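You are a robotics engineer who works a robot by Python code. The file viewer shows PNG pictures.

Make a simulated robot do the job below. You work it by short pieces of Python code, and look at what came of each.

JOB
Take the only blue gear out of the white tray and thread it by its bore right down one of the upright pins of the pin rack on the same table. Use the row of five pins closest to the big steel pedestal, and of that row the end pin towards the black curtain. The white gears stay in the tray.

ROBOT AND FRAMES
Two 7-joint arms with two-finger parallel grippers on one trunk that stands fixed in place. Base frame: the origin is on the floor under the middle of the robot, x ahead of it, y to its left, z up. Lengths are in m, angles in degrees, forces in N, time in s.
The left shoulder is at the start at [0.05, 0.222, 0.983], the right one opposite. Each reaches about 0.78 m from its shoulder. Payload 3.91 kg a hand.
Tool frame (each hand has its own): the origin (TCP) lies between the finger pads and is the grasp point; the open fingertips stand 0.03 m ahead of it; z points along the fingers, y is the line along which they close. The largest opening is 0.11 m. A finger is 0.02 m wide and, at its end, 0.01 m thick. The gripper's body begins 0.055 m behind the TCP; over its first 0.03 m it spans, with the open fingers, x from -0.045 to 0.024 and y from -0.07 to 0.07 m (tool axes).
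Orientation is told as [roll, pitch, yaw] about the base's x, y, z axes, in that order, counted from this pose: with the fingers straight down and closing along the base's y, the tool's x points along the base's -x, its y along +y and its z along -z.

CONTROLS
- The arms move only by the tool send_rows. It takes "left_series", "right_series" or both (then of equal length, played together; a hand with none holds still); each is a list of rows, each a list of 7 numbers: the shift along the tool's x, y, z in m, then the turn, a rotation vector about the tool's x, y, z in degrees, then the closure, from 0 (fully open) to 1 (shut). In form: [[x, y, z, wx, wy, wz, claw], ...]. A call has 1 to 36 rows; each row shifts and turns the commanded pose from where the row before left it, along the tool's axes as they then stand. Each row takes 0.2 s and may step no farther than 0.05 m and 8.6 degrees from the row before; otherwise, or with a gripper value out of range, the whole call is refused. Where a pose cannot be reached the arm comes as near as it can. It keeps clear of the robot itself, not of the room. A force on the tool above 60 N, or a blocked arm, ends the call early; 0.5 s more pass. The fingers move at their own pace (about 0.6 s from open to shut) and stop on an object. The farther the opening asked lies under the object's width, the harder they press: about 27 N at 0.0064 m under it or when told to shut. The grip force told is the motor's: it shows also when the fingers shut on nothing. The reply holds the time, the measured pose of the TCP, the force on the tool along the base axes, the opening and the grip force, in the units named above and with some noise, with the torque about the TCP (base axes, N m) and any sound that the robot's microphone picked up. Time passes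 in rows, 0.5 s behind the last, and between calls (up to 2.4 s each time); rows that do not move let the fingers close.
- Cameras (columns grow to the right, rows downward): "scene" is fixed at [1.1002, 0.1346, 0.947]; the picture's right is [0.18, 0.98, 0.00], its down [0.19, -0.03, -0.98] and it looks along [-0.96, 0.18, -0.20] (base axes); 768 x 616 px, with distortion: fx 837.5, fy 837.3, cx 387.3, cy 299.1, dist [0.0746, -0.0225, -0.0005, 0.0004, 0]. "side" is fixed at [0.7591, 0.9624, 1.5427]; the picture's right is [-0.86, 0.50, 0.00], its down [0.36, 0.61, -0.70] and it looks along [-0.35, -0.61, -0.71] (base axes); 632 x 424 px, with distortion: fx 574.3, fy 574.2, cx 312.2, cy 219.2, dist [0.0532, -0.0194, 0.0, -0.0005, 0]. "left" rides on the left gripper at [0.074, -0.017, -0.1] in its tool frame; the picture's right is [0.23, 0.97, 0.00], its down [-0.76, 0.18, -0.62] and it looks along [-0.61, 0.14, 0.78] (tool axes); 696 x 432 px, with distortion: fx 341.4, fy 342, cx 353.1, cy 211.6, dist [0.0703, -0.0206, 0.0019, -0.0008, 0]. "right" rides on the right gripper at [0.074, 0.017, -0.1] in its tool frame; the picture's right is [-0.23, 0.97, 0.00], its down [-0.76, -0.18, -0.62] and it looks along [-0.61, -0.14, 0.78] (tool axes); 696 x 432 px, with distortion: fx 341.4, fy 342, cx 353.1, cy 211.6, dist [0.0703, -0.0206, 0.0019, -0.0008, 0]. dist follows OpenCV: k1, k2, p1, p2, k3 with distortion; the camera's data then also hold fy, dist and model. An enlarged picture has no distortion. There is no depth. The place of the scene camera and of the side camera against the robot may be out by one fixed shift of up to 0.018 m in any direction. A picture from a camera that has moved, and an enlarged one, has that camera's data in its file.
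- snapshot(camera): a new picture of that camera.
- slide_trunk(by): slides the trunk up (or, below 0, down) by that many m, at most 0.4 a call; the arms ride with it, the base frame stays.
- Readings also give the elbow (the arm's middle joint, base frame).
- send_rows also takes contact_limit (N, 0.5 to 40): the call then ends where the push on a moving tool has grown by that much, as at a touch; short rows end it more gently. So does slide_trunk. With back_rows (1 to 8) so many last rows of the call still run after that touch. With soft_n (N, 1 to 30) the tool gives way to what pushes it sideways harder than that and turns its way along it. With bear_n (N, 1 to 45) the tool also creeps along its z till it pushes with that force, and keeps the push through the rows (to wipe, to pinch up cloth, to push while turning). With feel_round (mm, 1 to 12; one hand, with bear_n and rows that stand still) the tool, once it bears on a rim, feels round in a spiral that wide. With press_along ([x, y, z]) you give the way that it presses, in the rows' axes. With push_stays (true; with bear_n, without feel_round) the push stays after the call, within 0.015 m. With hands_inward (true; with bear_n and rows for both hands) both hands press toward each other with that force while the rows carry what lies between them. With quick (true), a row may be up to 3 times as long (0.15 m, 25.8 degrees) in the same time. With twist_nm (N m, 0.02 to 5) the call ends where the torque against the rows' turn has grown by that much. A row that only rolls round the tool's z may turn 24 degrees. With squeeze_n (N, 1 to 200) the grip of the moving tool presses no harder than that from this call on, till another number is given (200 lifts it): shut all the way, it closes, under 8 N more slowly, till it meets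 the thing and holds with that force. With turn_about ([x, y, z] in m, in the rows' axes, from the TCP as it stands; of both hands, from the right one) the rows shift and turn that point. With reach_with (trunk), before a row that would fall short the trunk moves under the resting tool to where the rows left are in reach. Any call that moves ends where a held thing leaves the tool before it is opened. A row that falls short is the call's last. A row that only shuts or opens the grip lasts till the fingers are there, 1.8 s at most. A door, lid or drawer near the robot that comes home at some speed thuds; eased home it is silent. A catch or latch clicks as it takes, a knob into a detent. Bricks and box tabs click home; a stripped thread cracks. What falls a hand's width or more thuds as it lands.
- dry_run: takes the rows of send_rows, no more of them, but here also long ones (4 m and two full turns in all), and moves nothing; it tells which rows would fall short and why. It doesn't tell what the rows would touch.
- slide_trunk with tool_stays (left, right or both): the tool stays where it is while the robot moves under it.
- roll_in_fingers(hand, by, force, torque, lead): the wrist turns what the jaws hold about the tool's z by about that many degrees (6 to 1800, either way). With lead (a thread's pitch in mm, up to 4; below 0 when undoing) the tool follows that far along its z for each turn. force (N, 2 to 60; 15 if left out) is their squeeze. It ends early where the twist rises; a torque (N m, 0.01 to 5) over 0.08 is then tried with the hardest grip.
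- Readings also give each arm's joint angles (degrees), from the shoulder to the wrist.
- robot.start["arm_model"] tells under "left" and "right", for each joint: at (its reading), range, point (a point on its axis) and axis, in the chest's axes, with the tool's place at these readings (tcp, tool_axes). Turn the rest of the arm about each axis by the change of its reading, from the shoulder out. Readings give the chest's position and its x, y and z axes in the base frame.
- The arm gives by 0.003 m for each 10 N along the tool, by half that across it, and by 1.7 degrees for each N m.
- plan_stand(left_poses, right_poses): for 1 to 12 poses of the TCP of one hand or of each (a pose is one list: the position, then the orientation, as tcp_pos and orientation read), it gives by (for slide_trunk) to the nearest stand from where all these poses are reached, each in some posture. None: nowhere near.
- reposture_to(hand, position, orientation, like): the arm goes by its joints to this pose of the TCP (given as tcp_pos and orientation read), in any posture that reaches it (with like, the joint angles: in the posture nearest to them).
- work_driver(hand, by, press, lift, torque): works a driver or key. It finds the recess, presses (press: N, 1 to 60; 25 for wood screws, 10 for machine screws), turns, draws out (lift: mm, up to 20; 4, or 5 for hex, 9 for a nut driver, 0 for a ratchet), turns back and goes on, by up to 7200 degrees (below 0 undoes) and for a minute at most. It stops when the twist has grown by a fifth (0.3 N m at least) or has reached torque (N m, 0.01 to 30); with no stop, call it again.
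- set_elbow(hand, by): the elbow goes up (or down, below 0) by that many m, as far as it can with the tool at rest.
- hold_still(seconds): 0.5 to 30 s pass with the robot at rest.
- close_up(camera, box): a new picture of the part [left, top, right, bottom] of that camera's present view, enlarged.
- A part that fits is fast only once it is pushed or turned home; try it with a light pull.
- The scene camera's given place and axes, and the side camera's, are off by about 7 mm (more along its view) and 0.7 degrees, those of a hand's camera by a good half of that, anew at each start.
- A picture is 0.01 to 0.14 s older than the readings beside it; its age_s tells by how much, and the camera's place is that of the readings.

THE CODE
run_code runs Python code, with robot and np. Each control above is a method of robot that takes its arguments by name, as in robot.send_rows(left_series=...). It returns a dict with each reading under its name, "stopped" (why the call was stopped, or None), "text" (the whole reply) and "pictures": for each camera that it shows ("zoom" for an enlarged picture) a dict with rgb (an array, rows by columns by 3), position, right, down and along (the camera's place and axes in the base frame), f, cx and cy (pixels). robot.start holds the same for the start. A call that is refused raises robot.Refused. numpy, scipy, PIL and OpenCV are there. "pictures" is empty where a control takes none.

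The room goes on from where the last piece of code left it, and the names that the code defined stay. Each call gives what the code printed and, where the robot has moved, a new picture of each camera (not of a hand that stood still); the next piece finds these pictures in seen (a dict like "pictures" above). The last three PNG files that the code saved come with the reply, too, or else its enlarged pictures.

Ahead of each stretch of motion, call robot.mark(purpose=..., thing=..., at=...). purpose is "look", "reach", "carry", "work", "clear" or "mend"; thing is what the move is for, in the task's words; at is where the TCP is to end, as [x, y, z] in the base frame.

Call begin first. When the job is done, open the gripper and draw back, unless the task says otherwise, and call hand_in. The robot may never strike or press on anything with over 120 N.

Request:
begin()

```text
The code runs in /workdir/runs/start0.
time: 0.0
left_tcp_pos: [0.3422, 0.3891, 0.8849]
left_orientation: [-0.1, 0.0, 0.0]
left_wrist_force: [-0.1, 0.6, 0.5]
left_wrist_torque: [0.01, 0.02, 0.01]
left_finger_gap: 0.11
left_gripper_force: 0.1
left_joint angles: [47.0, 78.5, -23.4, 115.1, 93.1, -115.2, 32.5]
left_elbow: [0.1138, 0.5131, 0.9501]
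right_tcp_pos: [0.4624, 0.0438, 0.8478]
right_orientation: [0.0, 0.0, 0.1]
right_wrist_force: [0.5, 0.1, 0.2]
right_wrist_torque: [0.0, 0.01, 0.04]
right_finger_gap: 0.1096
right_gripper_force: 0.0
right_joint angles: [86.2, 1.8, -73.3, 73.1, -98.7, 104.6, -110.3]
right_elbow: [0.3475, -0.2136, 0.9682]
trunk travel left (down, up): [-0.225, 0.258]
chest position: [0.0006, 0.0004, 0.9829]
chest axes: [[1.0, 0.0, 0.0], [0.0, 1.0, 0.0], [0.0, 0.0, 1.0]]
at 0 s; pictures: scene, right, left, side
```

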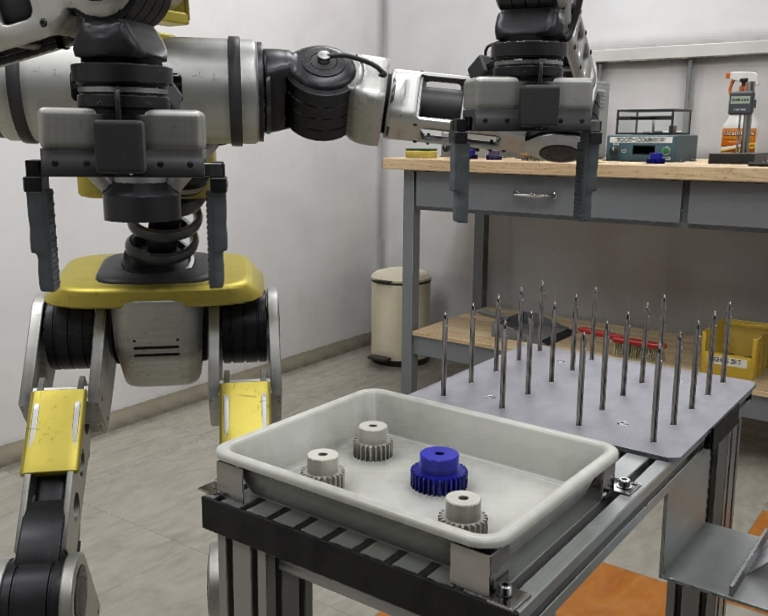

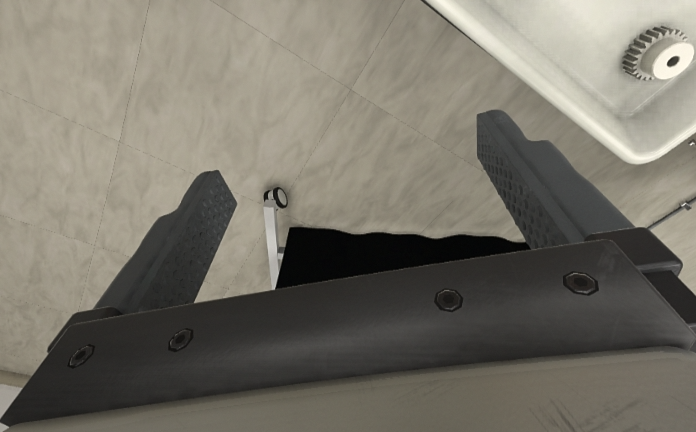

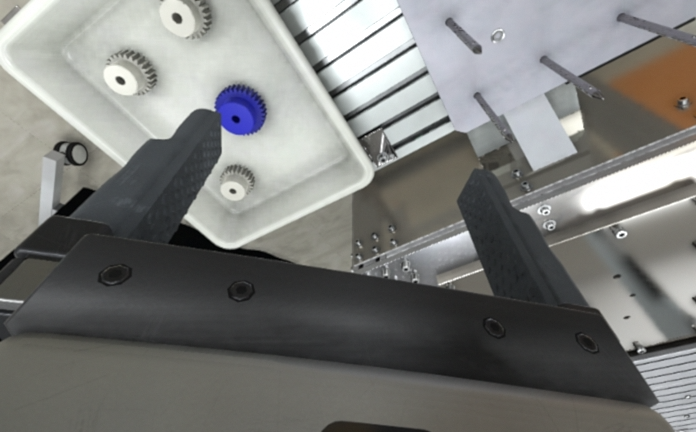

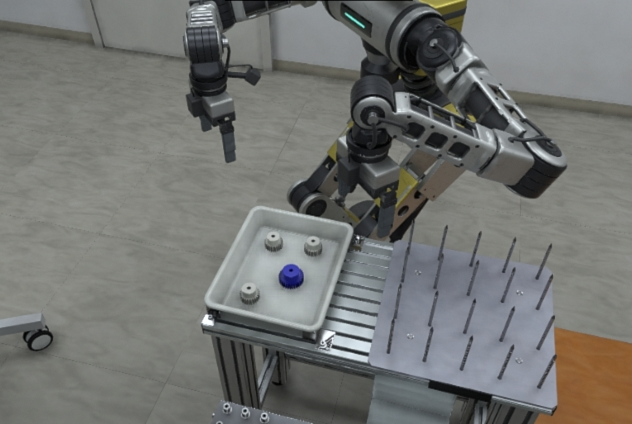

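```python
import json
from PIL import Image
S=robot.start
print(S.keys())
for k,p in S['pictures'].items():
    print(k,{a:(b if a!='rgb' else b.shape) for a,b in p.items()})
print(S['arm_model'])
for k,p in S['pictures'].items():
    im=Image.fromarray(p['rgb']); im.resize((im.width*2,im.height*2),Image.LANCZOS).save(f's_{k}.png')
```

```text
dict_keys(['stopped', 'text', 'time', 'left_tcp_pos', 'left_orientation', 'left_wrist_force', 'left_wrist_torque', 'left_finger_gap', 'left_gripper_force', 'left_joint angles', 'left_elbow', 'right_tcp_pos', 'right_orientation', 'right_wrist_force', 'right_wrist_torque', 'right_finger_gap', 'right_gripper_force', 'right_joint angles', 'right_elbow', 'trunk travel left (down, up)', 'chest position', 'chest axes', 'pictures', 'arm_model'])
scene {'position': array([1.1002, 0.1346, 0.947 ]), 'right': array([0.1786, 0.9839, 0.    ]), 'down': array([ 0.1923, -0.0349, -0.9807]), 'along': array([-0.9649,  0.1752, -0.1955]), 'f': 837.5, 'cx': 387.3, 'cy': 299.1, 'fy': 837.3, 'dist': array([ 0.0746, -0.0225, -0.0005,  0.0004,  0.    ]), 'model': 'radial', 'age_s': 0.08, 'rgb': (616, 768, 3)}
right {'position': array([0.3903, 0.0596, 0.9483]), 'right': array([ 0.2271,  0.9739, -0.0014]), 'down': array([ 0.7619, -0.1768,  0.6233]), 'along': array([ 0.6067, -0.1426, -0.782 ]), 'f': 341.4, 'cx': 353.1, 'cy': 211.6, 'fy': 342.0, 'dist': array([ 0.0703, -0.0206,  0.0019, -0.0008,  0.    ]), 'model': 'radial', 'age_s': 0.109, 'rgb': (432, 696, 3)}
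left {'position': array([0.2693, 0.3742, 0.9856]), 'right': array([-2.270e-01,  9.739e-01,  6.000e-04]), 'down': array([0.7614, 0.177 , 0.6236]), 'along': array([ 0.6071,  0.142 , -0.7818]), 'f': 341.4, 'cx': 353.1, 'cy': 211.6, 'fy': 342.0, 'dist': array([ 0.0703, -0.0206,  0.0019, -0.0008,  0.    ]), 'model': 'radial', 'age_s': 0.097, 'rgb': (432, 696, 3)}
side {'position': array([0.7591, 0.9624, 1.5427]), 'right': array([-0.865 ,  0.5017,  0.    ]), 'down': array([ 0.3561,  0.614 , -0.7045]), 'along': array([-0.3534, -0.6094, -0.7097]), 'f': 574.3, 'cx': 312.2, 'cy': 219.2, 'fy': 574.2, 'dist': array([ 0.0532, -0.0194,  0.    , -0.0005,  0.    ]), 'model': 'radial', 'age_s': 0.098, 'rgb': (424, 632, 3)}
{'left': {'at': [47.02, 78.49, -23.41, 115.06, 93.1, -115.17, 32.54], 'range': [[-66.0, 170.0], [-23.0, 147.0], [-147.0, 147.0], [2.0, 144.0], [-164.0, 164.0], [-115.0, 115.0], [-172.0, 172.0]], 'point': [[0.05, 0.1578, 0.0], [0.05, 0.2222, 0.0], [0.063, 0.3097, -0.0121], [0.1116, 0.5123, -0.0323], [0.1923, 0.4845, 0.0078], [0.3417, 0.3891, 0.0911], [0.3417, 0.3891, 0.0361]], 'axis': [[0.0, -1.0, 0.0], [0.6817, 0.0, 0.7316], [-0.1459, -0.9799, 0.136], [0.387, -0.1831, -0.9037], [-0.7629, 0.4869, -0.4254], [-0.538, -0.8429, 0.0001], [0.0, 0.0002, 1.0]], 'slides': [False, False, False, False, False, False, False], 'tcp': [0.3417, 0.3891, -0.0989], 'tool_axes': [[-1.0, 0.0001, 0.0], [0.0001, 1.0, -0.0001], [0.0, -0.0002, -1.0]]}, 'right': {'at': [86.2, 1.76, -73.33, 73.1, -98.68, 104.65, -110.33], 'range': [[-66.0, 170.0], [-23.0, 147.0], [-147.0, 147.0], [2.0, 144.0], [-164.0, 164.0], [-115.0, 115.0], [-172.0, 172.0]], 'point': [[0.05, -0.1578, 0.0], [0.05, -0.2222, 0.0], [0.139, -0.225, -0.0059], [0.3478, -0.2122, -0.014], [0.3976, -0.1348, 0.0064], [0.4634, 0.0429, 0.0559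], [0.4634, 0.0429, 0.0009]], 'axis': [[0.0, -1.0, 0.0], [-0.0662, 0.0, -0.9978], [0.9973, -0.0307, -0.0662], [0.0547, -0.2868, 0.9564], [0.3362, 0.9072, 0.2528], [-0.9377, 0.3475, -0.0001], [0.0001, 0.0, -1.0]], 'slides': [False, False, False, False, False, False, False], 'tcp': [0.4634, 0.0429, -0.1341], 'tool_axes': [[-1.0, 0.0001, -0.0001], [0.0001, 1.0, 0.0], [0.0001, 0.0, -1.0]]}}
at 0 s; pictures: s_right.png, s_left.png, s_side.png
```

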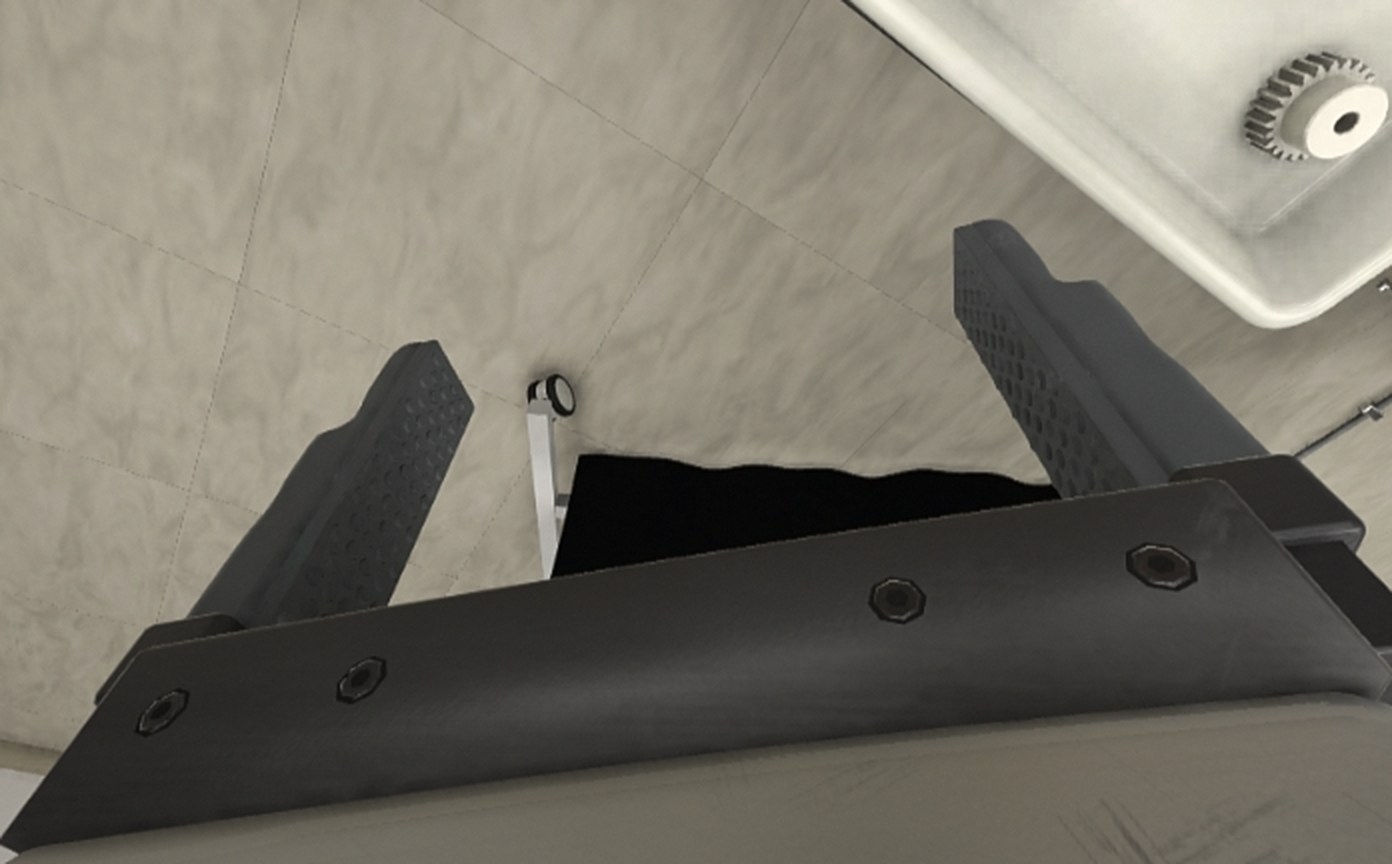

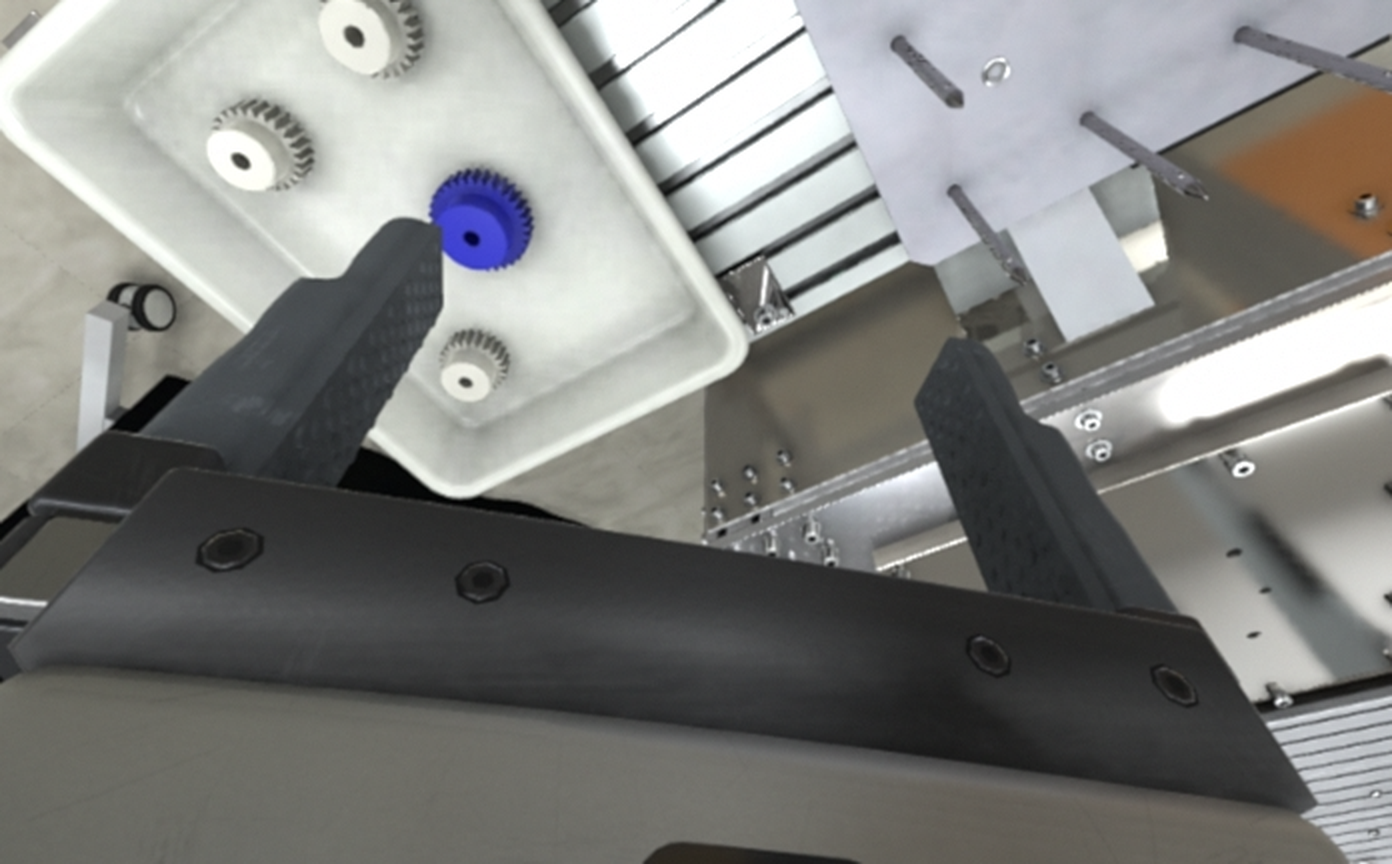

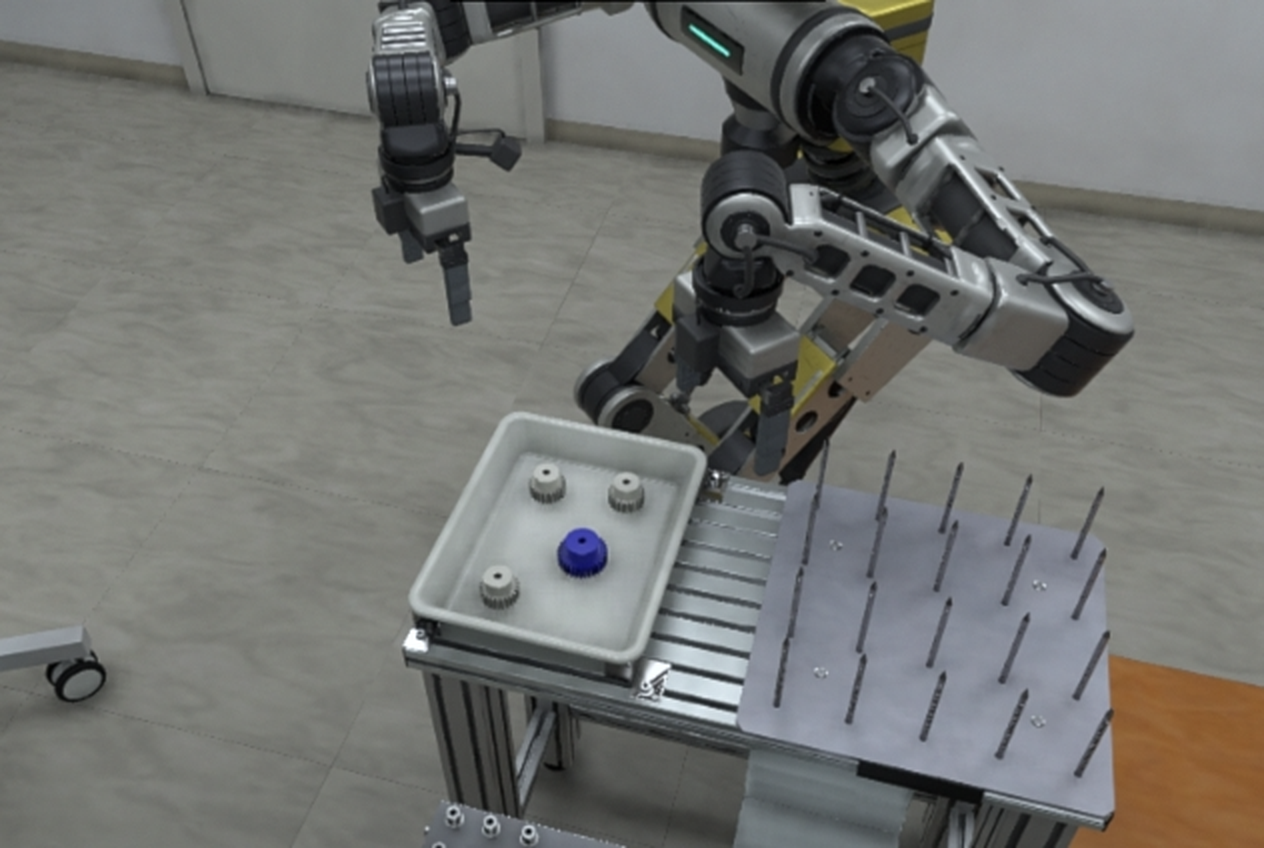

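```python
import cv2
def ray(p,u,v):
    K=np.array([[p['f'],0,p['cx']],[0,p.get('fy',p['f']),p['cy']],[0,0,1]],float)
    d=p.get('dist')
    d=np.zeros(5) if d is None else np.array(d,float)
    n=cv2.undistortPoints(np.array([[[u,v]]],float),K,d)[0,0]
    r=n[0]*np.array(p['right'])+n[1]*np.array(p['down'])+np.array(p['along'])
    return np.array(p['position'],float),r/np.linalg.norm(r)
def proj(p,X):
    X=np.atleast_2d(np.array(X,float))-np.array(p['position'])
    C=np.stack([X@np.array(p['right']),X@np.array(p['down']),X@np.array(p['along'])],1)
    K=np.array([[p['f'],0,p['cx']],[0,p.get('fy',p['f']),p['cy']],[0,0,1]],float)
    d=p.get('dist'); d=np.zeros(5) if d is None else np.array(d,float)
    return cv2.projectPoints(C,np.zeros(3),np.zeros(3),K,d)[0][:,0]
def tri(rs):
    A=np.zeros((3,3));b=np.zeros(3)
    for o,r in rs:
        M=np.eye(3)-np.outer(r,r);A+=M;b+=M@o
    X=np.linalg.solve(A,b)
    return X,[float(np.linalg.norm(np.cross(X-o,r))) for o,r in rs]
def onz(o,r,z): return o+r*(z-o[2])/r[2]
P=S['pictures']
np.set_printoptions(precision=4,suppress=True)
print('gear',tri([ray(P['scene'],439.5,451.5),ray(P['side'],291,270),ray(P['left'],235.5,119)]))
print('pin base',tri([ray(P['scene'],653,441),ray(P['side'],389,352),ray(P['left'],477,95)]))
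print('pin tip',tri([ray(P['scene'],661,346),ray(P['side'],393,319),ray(P['left'],512,143)]))
for uv in [(290,228),(400,234),(525,243),(275,198)]:
    print('curtain',onz(*ray(P['right'],*uv),0.0),onz(*ray(P['right'],*uv),0.2))
Z={}
def zoom(cam,box,name=None):
    r=robot.close_up(camera=cam,box=box); p=r['pictures']['zoom']
    if name: Z[name]=p; Image.fromarray(p['rgb']).save(name+'.png')
    print(name,{a:(b if a!='rgb' else b.shape) for a,b in p.items()})
    return p
zoom('scene',[400,260,768,480],'sc_rack');
zoom('side',[350,200,580,424],'sd_rack');
zoom('scene',[380,420,500,520],'sc_gear');
```

```text
gear (array([0.428 , 0.3029, 0.6696]), [0.0038003037337526477, 0.008733150146138463, 0.007311248042351081])
pin base (array([0.3603, 0.5371, 0.6372]), [0.005714967710211784, 0.008954540870844626, 0.01146229045246075])
pin tip (array([0.363 , 0.5369, 0.737 ]), [0.005030341058844801, 0.007575194051388262, 0.010149676870732826])
curtain [ 1.1485 -0.3572  0.    ] [ 0.9886 -0.2693  0.2   ]
curtain [1.2698 0.0333 0.    ] [1.0843 0.0388 0.2   ]
curtain [1.4183 0.4828 0.    ] [1.2015 0.3936 0.2   ]
curtain [ 1.0073 -0.3607  0.    ] [ 0.8772 -0.2721  0.2   ]
sc_rack {'position': array([1.1002, 0.1346, 0.947 ]), 'right': array([0.1786, 0.9839, 0.    ]), 'down': array([ 0.1923, -0.0349, -0.9807]), 'along': array([-0.9649,  0.1752, -0.1955]), 'f': 1774.3, 'cx': -26.9, 'cy': 157.5, 'age_s': 0.08, 'rgb': (614, 768, 3)}
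sd_rack {'position': array([0.7591, 0.9624, 1.5427]), 'right': array([-0.865 ,  0.5017,  0.    ]), 'down': array([ 0.3561,  0.614 , -0.7045]), 'along': array([-0.3534, -0.6094, -0.7097]), 'f': 1086.8, 'cx': 29.4, 'cy': 36.2, 'age_s': 0.098, 'rgb': (421, 632, 3)}
sc_gear {'position': array([1.1002, 0.1346, 0.947 ]), 'right': array([0.1786, 0.9839, 0.    ]), 'down': array([ 0.1923, -0.0349, -0.9807]), 'along': array([-0.9649,  0.1752, -0.1955]), 'f': 5181.0, 'cx': 58.9, 'cy': -746.3, 'age_s': 0.08, 'rgb': (614, 768, 3)}
at 0 s; pictures: sc_rack.png, sd_rack.png, sc_gear.png
```

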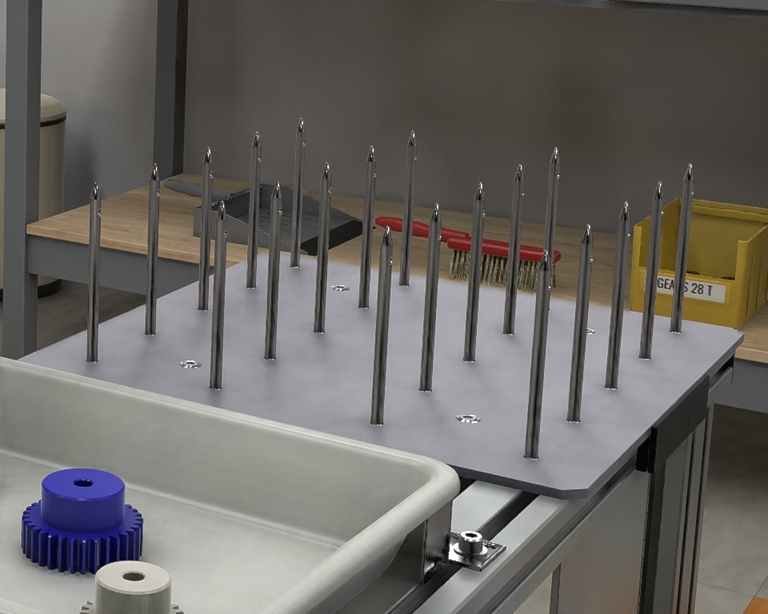

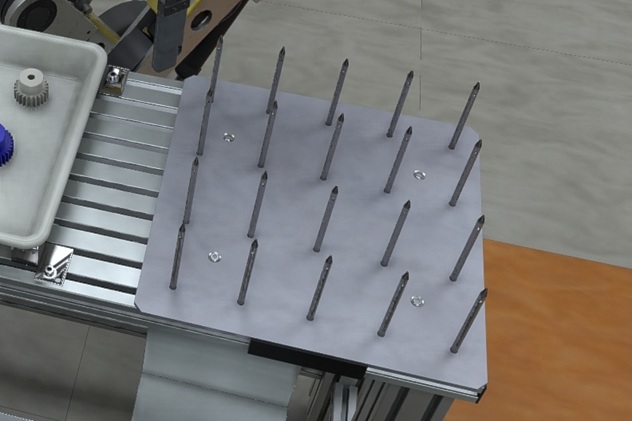

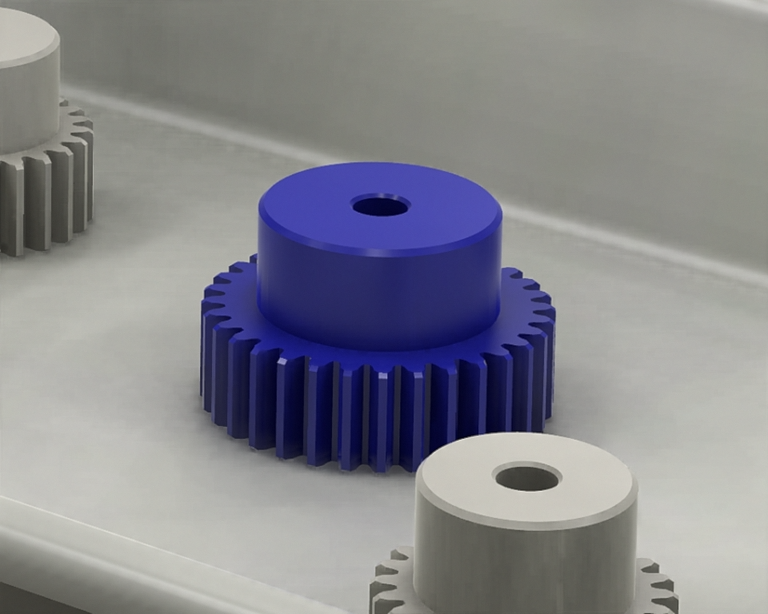

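```python
zoom('scene',[590,335,730,450],'sc_pin');
zoom('left',[420,0,640,160],'l_pin');
zoom('left',[190,70,300,145],'l_gear');
```

```text
sc_pin {'position': array([1.1002, 0.1346, 0.947 ]), 'right': array([0.1786, 0.9839, 0.    ]), 'down': array([ 0.1923, -0.0349, -0.9807]), 'along': array([-0.9649,  0.1752, -0.1955]), 'f': 4497.0, 'cx': -1065.6, 'cy': -191.1, 'age_s': 0.08, 'rgb': (614, 768, 3)}
l_pin {'position': array([0.2693, 0.3742, 0.9856]), 'right': array([-0.227 ,  0.9739,  0.0006]), 'down': array([0.7614, 0.177 , 0.6236]), 'along': array([ 0.6071,  0.142 , -0.7818]), 'f': 945.6, 'cx': -126.5, 'cy': 572.8, 'age_s': 0.097, 'rgb': (434, 696, 3)}
l_gear {'position': array([0.2693, 0.3742, 0.9856]), 'right': array([-0.227 ,  0.9739,  0.0006]), 'down': array([0.7614, 0.177 , 0.6236]), 'along': array([ 0.6071,  0.142 , -0.7818]), 'f': 1992.7, 'cx': 969.0, 'cy': 816.6, 'age_s': 0.097, 'rgb': (434, 696, 3)}
at 0 s; pictures: sc_pin.png, l_pin.png, l_gear.png
```

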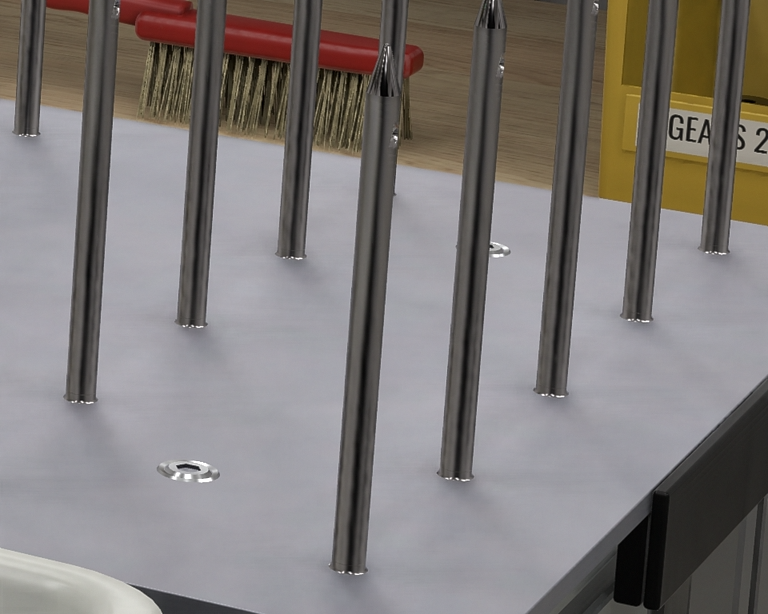

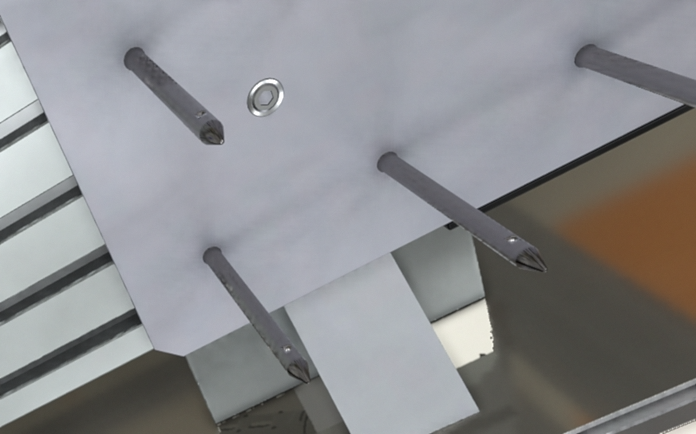

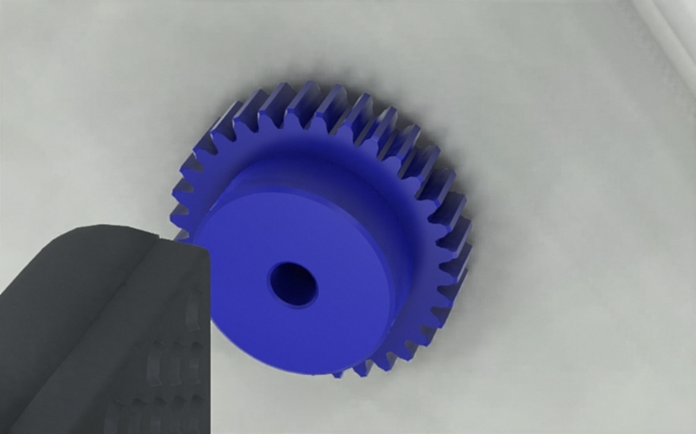

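```python
zoom('scene',[430,70,630,235],'sc_lg');
zoom('scene',[0,100,250,305],'sc_rg');
zoom('side',[310,140,460,245],'sd_lg');
```

```text
sc_lg {'position': array([1.1002, 0.1346, 0.947 ]), 'right': array([0.1786, 0.9839, 0.    ]), 'down': array([ 0.1923, -0.0349, -0.9807]), 'along': array([-0.9649,  0.1752, -0.1955]), 'f': 3135.2, 'cx': -146.7, 'cy': 852.6, 'age_s': 0.08, 'rgb': (614, 768, 3)}
sc_rg {'position': array([1.1002, 0.1346, 0.947 ]), 'right': array([0.1786, 0.9839, 0.    ]), 'down': array([ 0.1923, -0.0349, -0.9807]), 'along': array([-0.9649,  0.1752, -0.1955]), 'f': 2524.4, 'cx': 1165.3, 'cy': 596.4, 'age_s': 0.08, 'rgb': (614, 768, 3)}
sd_lg {'position': array([0.7591, 0.9624, 1.5427]), 'right': array([-0.865 ,  0.5017,  0.    ]), 'down': array([ 0.3561,  0.614 , -0.7045]), 'along': array([-0.3534, -0.6094, -0.7097]), 'f': 2306.6, 'cx': 24.6, 'cy': 317.7, 'age_s': 0.098, 'rgb': (421, 632, 3)}
at 0 s; pictures: sc_lg.png, sc_rg.png, sd_lg.png
```

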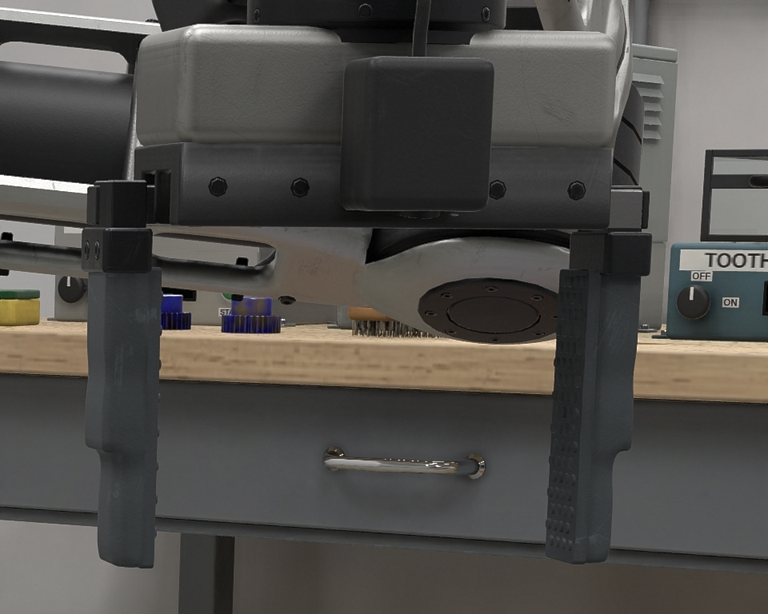

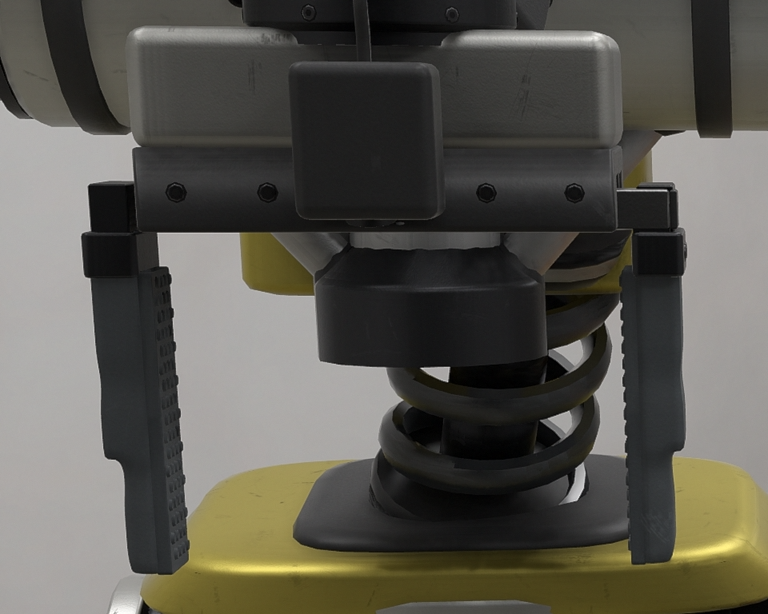

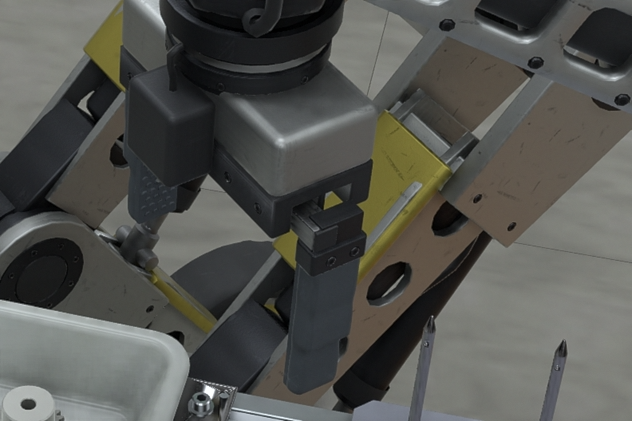

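```python
p=zoom('scene',[640,325,700,375],'sc_tip');
zoom('side',[200,200,360,335],'sd_tray');
zoom('side',[170,90,280,170],'sd_rg');
```

```text
sc_tip {'position': array([1.1002, 0.1346, 0.947 ]), 'right': array([0.1786, 0.9839, 0.    ]), 'down': array([ 0.1923, -0.0349, -0.9807]), 'along': array([-0.9649,  0.1752, -0.1955]), 'f': 10336.3, 'cx': -3074.3, 'cy': -317.0, 'age_s': 0.08, 'rgb': (614, 768, 3)}
sd_tray {'position': array([0.7591, 0.9624, 1.5427]), 'right': array([-0.865 ,  0.5017,  0.    ]), 'down': array([ 0.3561,  0.614 , -0.7045]), 'along': array([-0.3534, -0.6094, -0.7097]), 'f': 1796.2, 'cx': 416.2, 'cy': 59.9, 'age_s': 0.098, 'rgb': (421, 632, 3)}
sd_rg {'position': array([0.7591, 0.9624, 1.5427]), 'right': array([-0.865 ,  0.5017,  0.    ]), 'down': array([ 0.3561,  0.614 , -0.7045]), 'along': array([-0.3534, -0.6094, -0.7097]), 'f': 3029.5, 'cx': 774.2, 'cy': 679.7, 'age_s': 0.098, 'rgb': (421, 632, 3)}
at 0 s; pictures: sc_tip.png, sd_tray.png, sd_rg.png
```

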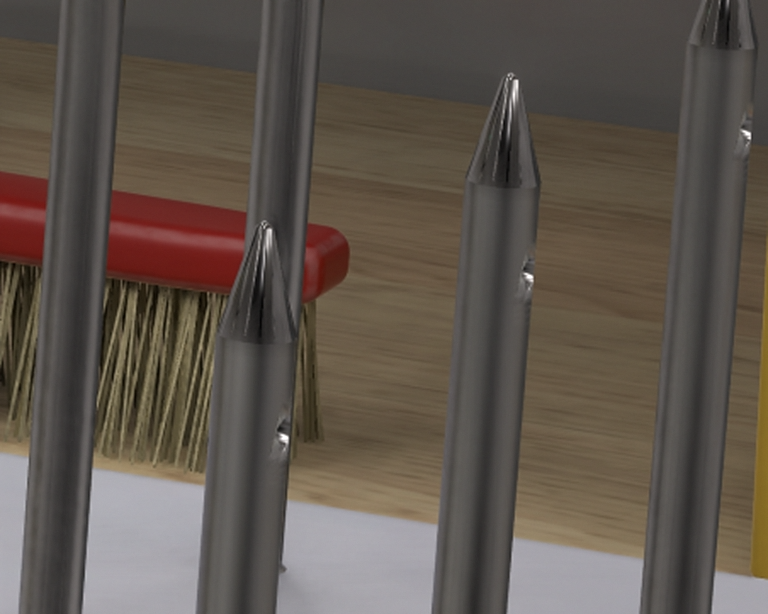

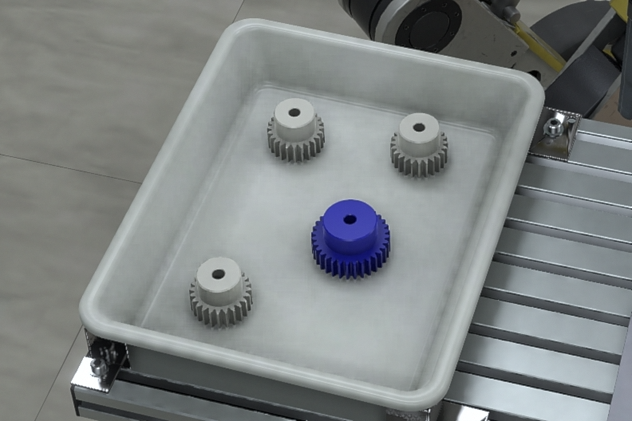

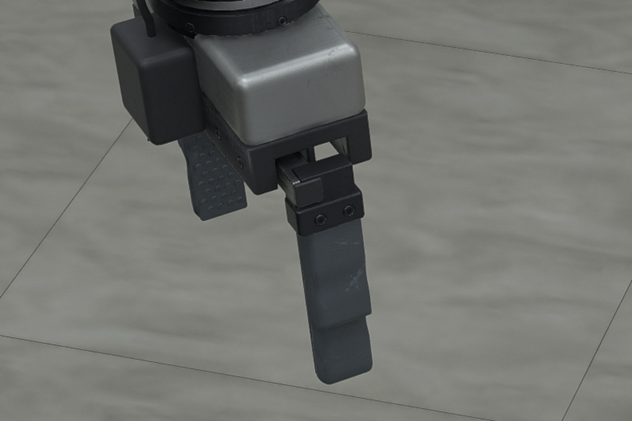

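```python
zoom('scene',[290,390,510,550],'sc_tray');
zoom('side',[360,275,480,370],'sd_pin');
zoom('left',[70,0,330,215],'l_tray');
```

```text
sc_tray {'position': array([1.1002, 0.1346, 0.947 ]), 'right': array([0.1786, 0.9839, 0.    ]), 'down': array([ 0.1923, -0.0349, -0.9807]), 'along': array([-0.9649,  0.1752, -0.1955]), 'f': 2929.0, 'cx': 339.7, 'cy': -287.8, 'age_s': 0.08, 'rgb': (614, 768, 3)}
sd_pin {'position': array([0.7591, 0.9624, 1.5427]), 'right': array([-0.865 ,  0.5017,  0.    ]), 'down': array([ 0.3561,  0.614 , -0.7045]), 'along': array([-0.3534, -0.6094, -0.7097]), 'f': 2555.2, 'cx': -161.9, 'cy': -247.4, 'age_s': 0.098, 'rgb': (421, 632, 3)}
l_tray {'position': array([0.2693, 0.3742, 0.9856]), 'right': array([-0.227 ,  0.9739,  0.0006]), 'down': array([0.7614, 0.177 , 0.6236]), 'along': array([ 0.6071,  0.142 , -0.7818]), 'f': 704.2, 'cx': 652.3, 'cy': 427.1, 'age_s': 0.097, 'rgb': (434, 696, 3)}
at 0 s; pictures: sc_tray.png, sd_pin.png, l_tray.png
```

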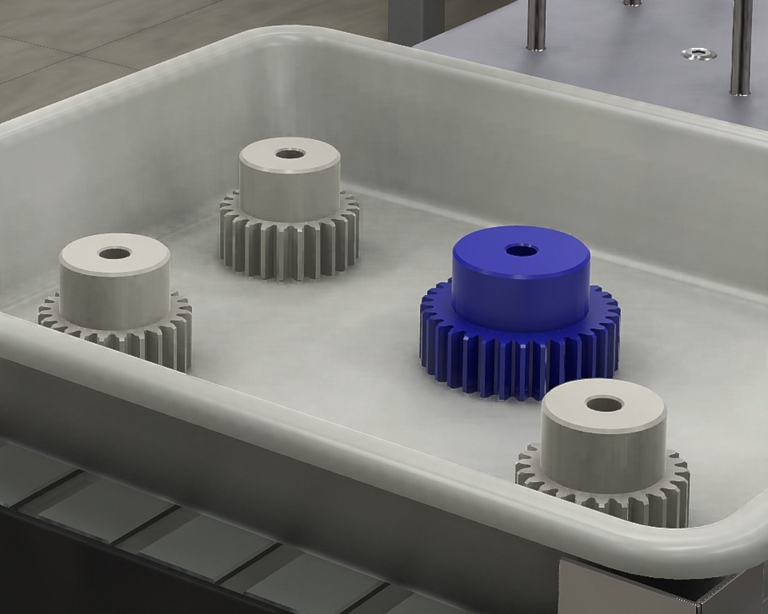

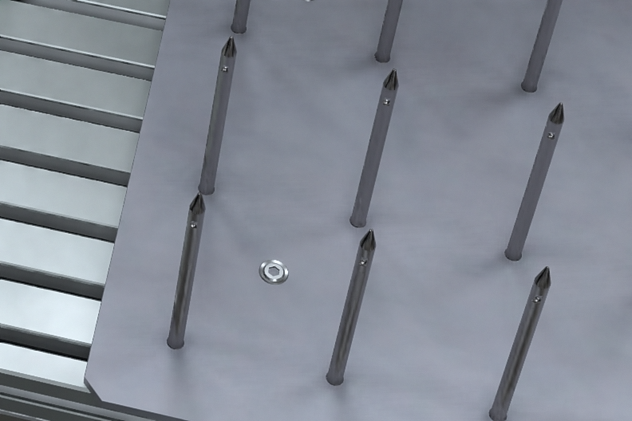

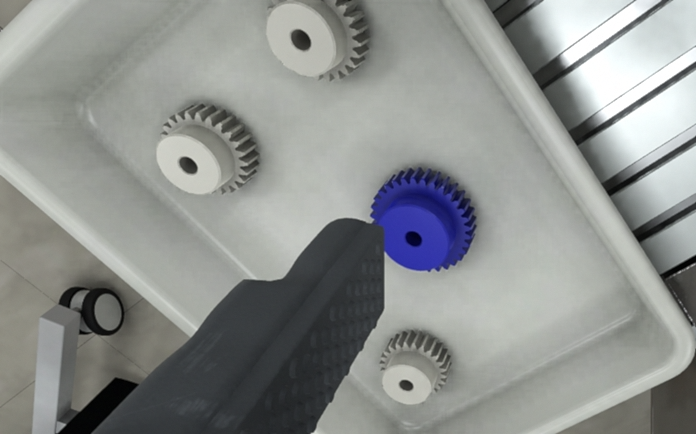

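```python
zoom('left',[130,90,290,250],'l_f1');
zoom('left',[420,150,580,310],'l_f2');
zoom('right',[450,10,696,180],'r_f');
```

```text
l_f1 {'position': array([0.2693, 0.3742, 0.9856]), 'right': array([-0.227 ,  0.9739,  0.0006]), 'down': array([0.7614, 0.177 , 0.6236]), 'along': array([ 0.6071,  0.142 , -0.7818]), 'f': 935.2, 'cx': 730.9, 'cy': 329.6, 'age_s': 0.097, 'rgb': (434, 696, 3)}
l_f2 {'position': array([0.2693, 0.3742, 0.9856]), 'right': array([-0.227 ,  0.9739,  0.0006]), 'down': array([0.7614, 0.177 , 0.6236]), 'along': array([ 0.6071,  0.142 , -0.7818]), 'f': 934.7, 'cx': -46.0, 'cy': 167.8, 'age_s': 0.097, 'rgb': (434, 696, 3)}
r_f {'position': array([0.3903, 0.0596, 0.9483]), 'right': array([ 0.2271,  0.9739, -0.0014]), 'down': array([ 0.7619, -0.1768,  0.6233]), 'along': array([ 0.6067, -0.1426, -0.782 ]), 'f': 891.2, 'cx': -204.1, 'cy': 514.2, 'age_s': 0.109, 'rgb': (434, 696, 3)}
at 0 s; pictures: l_f1.png, l_f2.png, r_f.png
```

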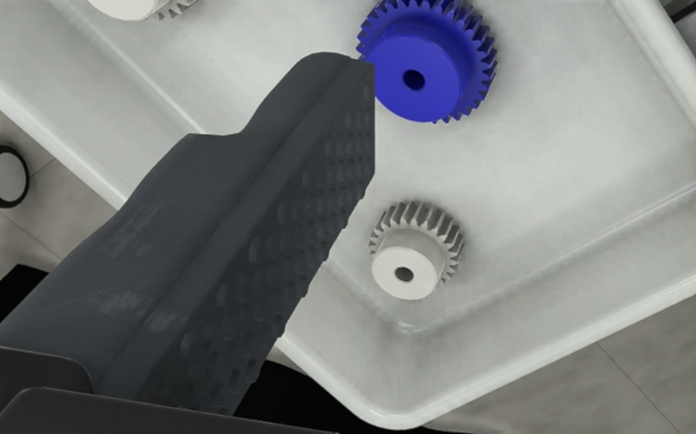

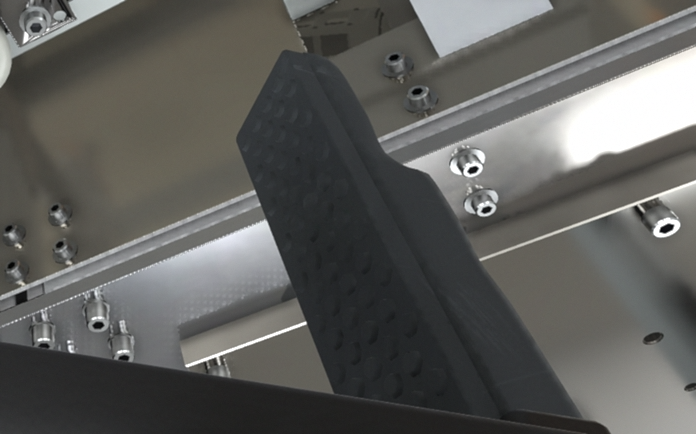

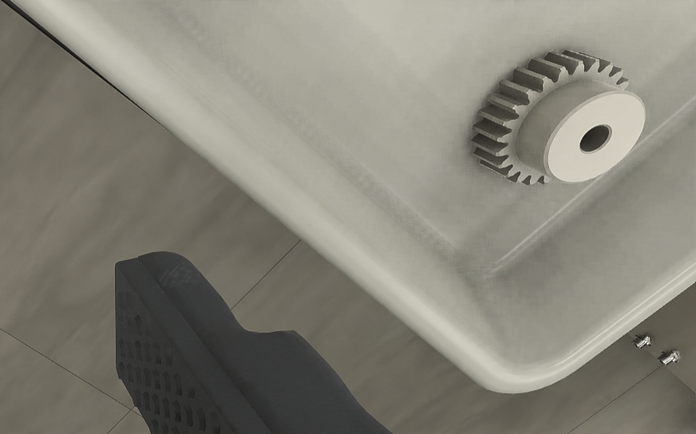

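```python
from scipy.spatial.transform import Rotation as Rot
from scipy.optimize import least_squares
R0=np.diag([-1.,1,-1])
def Rtool(o): return Rot.from_euler('xyz',o,degrees=True).as_matrix()@R0
for k in P: Z['0'+k]=P[k]
def camof(n):
    if n.startswith('0'): return n[1:]
    return {'sc':'scene','sd':'side','l':'left','r':'right'}[n.split('_')[0]]
obs=[]
def add(img,d,s=1.0):
    for k,uv in d.items(): obs.append((img,k,np.array(uv,float),s))
add('sc_gear',{'B':(380,204)},1.5);add('l_gear',{'B':(293.5,284.5)},1.5)
add('sd_tray',{'B':(350,219),'W1':(294,112),'W2':(419,127.5),'W3':(218.5,273.5)})
add('sc_tray',{'B':(521,249.5),'W1':(114.5,253),'W2':(290,153),'W3':(604,403)})
add('l_tray',{'B':(413.5,238.5),'W1':(187.5,165),'W2':(300,40),'W3':(405.5,385)})
add('r_f',{'W3':(595.5,138)})
add('sc_pin',{'t00':(388,44),'b00':(349,569),'b10':(456,475),'b20':(551,392),'b30':(637,317),'b40':(715,250),'b01':(81,399),'b11':(192,323),'b21':(291,256),'b02':(27,132),'S':(188,470)},1.5)
add('sc_tip',{'t00':(265,221),'t10':(511,73)},3)
add('sd_pin',{'t00':(198,193),'b00':(175.5,344),'t10':(371,229),'b10':(335,379),'t20':(548,266),'t01':(232,37),'b01':(206.5,189),'t11':(394,68),'b11':(358,221),'t21':(560,102),'b21':(513,255),'S':(273.5,271.5)},1.5)
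add('l_pin',{'t00':(308,381),'b00':(212,256),'t10':(546,271),'b10':(387,162),'t01':(222,142),'b01':(135,58),'b20':(586,56),'S':(265.5,97)},1.2)
add('sc_rack',dict(t03=(96,183),t13=(155,164),t23=(208,147),t33=(257,131),t43=(301,118),t02=(222,202),t12=(278,182),t22=(327,163),t32=(372,146),t42=(412,130),t01=(388,226),t11=(437,204),t21=(480,182),t31=(520,164),t41=(556,147),t20=(626,202),t30=(659,181),t40=(690,163)),1.2)
add('sd_rack',dict(t03=(220,37),t13=(283,46),t23=(346,59),t33=(411,70),t43=(478,82),t02=(211,89),t12=(276,100),t22=(342,113),t32=(410,126),t42=(480,139),t31=(409,199),t41=(484,214),t30=(407,271),t40=(486,288)),1.2)
# points on the hands: name = (pose key, kind, signs)
poses={'L0':(np.array(S['left_tcp_pos']),Rtool(S['left_orientation'])),'R0':(np.array(S['right_tcp_pos']),Rtool(S['right_orientation']))}
def bolts(h,sx,uvs): return {(h,'bolt',sx,i):uv for i,uv in enumerate(uvs) if uv is not None}
add('sc_lg',bolts('L0',-1,[(217.5,186.5),(300,187),(497.5,189),(576.5,189.5)]),2)
add('sc_rg',bolts('R0',-1,[(176,192),(267.5,192),(486.5,193),(574.5,193)]),2)
h=lambda L:[((a+.5)/2-.5,(b+.5)/2-.5) for a,b in L]
add('0left',bolts('L0',1,h([(230,550),(483,582),(989,655),(1174,685)])),2)
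add('0right',bolts('R0',1,h([(162,711),(361,679),(897,600),(1161,566)])),2)
add('sd_lg',bolts('L0',-1,[None,None,(228,177),(258,210)]),2)
add('sd_rg',bolts('R0',-1,[None,None,None,(240,163)]),2)
add('l_f1',{('L0','tip',1,-1):(374,64),('L0','tip',-1,-1):(375,172)},3)
add('l_f2',{('L0','tip',1,1):(284,50),('L0','tip',-1,1):(237,138)},3)
add('r_f',{('R0','tip',1,1):(116,263),('R0','tip',-1,1):(117,370)},3)
add('0right',{('R0','tip',1,-1):(218,170),('R0','tip',-1,-1):(237,203)},1.5)
add('sc_lg',{('L0','tip',-1,-1):(153,567),('L0','tip',1,1):(547,558),('L0','tip',-1,1):(573,563)},3)
add('sc_rg',{('R0','tip',-1,-1):(172,573),('R0','tip',1,-1):(187,560),('R0','tip',-1,1):(631,563)},3)
cams=['scene','side','left','right']
def corr(p,d):
    q=dict(p); A=np.stack([p['right'],p['down'],p['along']],1)
    U,_,Vt=np.linalg.svd(A);A=U@Vt
    q['position']=np.array(p['position'])+A@d[:3]
    A2=A@Rot.from_rotvec(d[3:]).as_matrix()
    q['right'],q['down'],q['along']=A2.T
    return q
def BA(verbose=True):
    global D,PT,G
    names=sorted({k for _,k,_,_ in obs if isinstance(k,str)})
    names=[n for n in names if len({tuple(np.round(Z[i]['position'],2)) for i,k,_,_ in obs if k==n})>1]
    X0=np.array([tri([ray(Z[i],*uv) for i,k,uv,_ in obs if k==n])[0] for n in names])
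    g0=np.array([0.024,0.027,0.049,-0.065,0.01,0.0555,0.03]); gs=np.array([.002,.005,.005,.005,.001,.0005,.0005])
    pk=list(poses)
    ob=[o for o in obs if not isinstance(o[1],str) or o[1] in names]
    imgs=sorted({o[0] for o in ob})
    def unpack(x):
        return dict(zip(cams,x[:24].reshape(4,6))),x[24:31],dict(zip(pk,x[31:31+3*len(pk)].reshape(-1,3))),dict(zip(names,x[31+3*len(pk):].reshape(-1,3)))
    def f(x,show=False):
        d,g,dp,pt=unpack(x); r=[]
        for im in imgs:
            c=camof(im);q=corr(Z[im],d[c])
            if c in('left','right'): q['position']=q['position']+dp[Z[im].get('pose','L0' if c=='left' else 'R0')]
            oo=[o for o in ob if o[0]==im];Xs=[]
            for _,k,uv,s in oo:
                if isinstance(k,str): X=pt[k]
                else:
                    t,R=poses[k[0]]
                    l=[k[2]*g[0],[-g[2],-g[1],g[1],g[2]][k[3]],g[3]] if k[1]=='bolt' else [k[2]*g[4],k[3]*g[5],g[6]]
                    X=t+dp[k[0]]+R@np.array(l)
                Xs.append(X)
            for o,u in zip(oo,proj(q,Xs)):
                e=(u-o[2]);r+=list(e/o[3])
                if show and np.abs(e/o[3]).max()>1.5: print(im,o[1],e)
        for c in cams:
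            r+=list(d[c]/([.012]*3+[.012]*3 if c in('scene','side') else [.004]*3+[.007]*3))
        r+=list((g-g0)/gs)
        for k in pk: r+=list(dp[k]/.0005)
        tz=np.array([pt[n][2] for n in names if n[0]=='t']); r+=list((tz-tz.mean())/.001)
        for n in names:
            if n[0]=='b' and 't'+n[1:] in pt: r+=list((pt[n]-pt['t'+n[1:]])[:2]/.001)
        return np.array(r)
    x0=np.concatenate([np.zeros(24),g0,np.zeros(3*len(pk)),X0.ravel()])
    s=least_squares(f,x0,loss='soft_l1',x_scale=0.001)
    D,G,dp,PT=unpack(s.x); f(s.x,verbose)
    print('cost',s.cost,len(s.fun)); print(D,G,dp)
BA()
for n in PT: print(n,PT[n])
```

```text
l_pin b01 [12.0837 15.9801]
sc_pin b01 [-112.1601    1.235 ]
sc_pin b21 [-2.3184 -0.5736]
sd_pin b01 [  2.4957 -22.5749]
sd_pin b11 [ 0.2829 13.2793]
sd_pin b21 [ 0.2482 11.6683]
cost 201.4811553719286 289
{'scene': array([-0.0025,  0.0141, -0.0141,  0.0018, -0.0135, -0.0099]), 'side': array([-0.0123,  0.0086,  0.0075,  0.0139, -0.0001,  0.0009]), 'left': array([-0.001 , -0.0013, -0.005 , -0.0024,  0.0019, -0.0021]), 'right': array([ 0.0039, -0.0021, -0.0017,  0.0016,  0.0023,  0.0015])} [ 0.0228  0.0251  0.0458 -0.0636  0.0094  0.0556  0.03  ] {'L0': array([-0.0001, -0.0001, -0.0008]), 'R0': array([0.0001, 0.0001, 0.001 ])}
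B [0.433  0.2911 0.6594]
S [0.308  0.521  0.6321]
W1 [0.4202 0.1892 0.6594]
W2 [0.3547 0.2436 0.6597]
W3 [0.5243 0.289  0.6591]
b00 [0.3633 0.5281 0.6314]
b01 [0.3086 0.4734 0.6492]
b10 [0.3175 0.5739 0.6316]
b11 [0.2775 0.5341 0.6528]
b20 [0.2718 0.6197 0.6318]
b21 [0.2323 0.5779 0.6518]
t00 [0.3634 0.528  0.734 ]
t01 [0.3078 0.4727 0.7342]
t02 [0.2423 0.408  0.7338]
t03 [0.1891 0.3529 0.7342]
t10 [0.3178 0.5739 0.7343]
t11 [0.2623 0.5186 0.7343]
t12 [0.197 0.454 0.734]
t13 [0.1423 0.3987 0.7344]
t20 [0.2716 0.6197 0.7342]
t21 [0.2168 0.5642 0.7348]
t22 [0.1518 0.4993 0.7343]
t23 [0.0973 0.4443 0.7344]
t30 [0.2264 0.665  0.7345]
t31 [0.1706 0.6098 0.7345]
t32 [0.1064 0.5451 0.7345]
t33 [0.0517 0.4902 0.7348]
t40 [0.1807 0.7112 0.7344]
t41 [0.1245 0.656  0.7347]
t42 [0.0602 0.5907 0.7347]
t43 [0.0053 0.5361 0.7344]
at 0 s; pictures: none, as the robot has not moved
```

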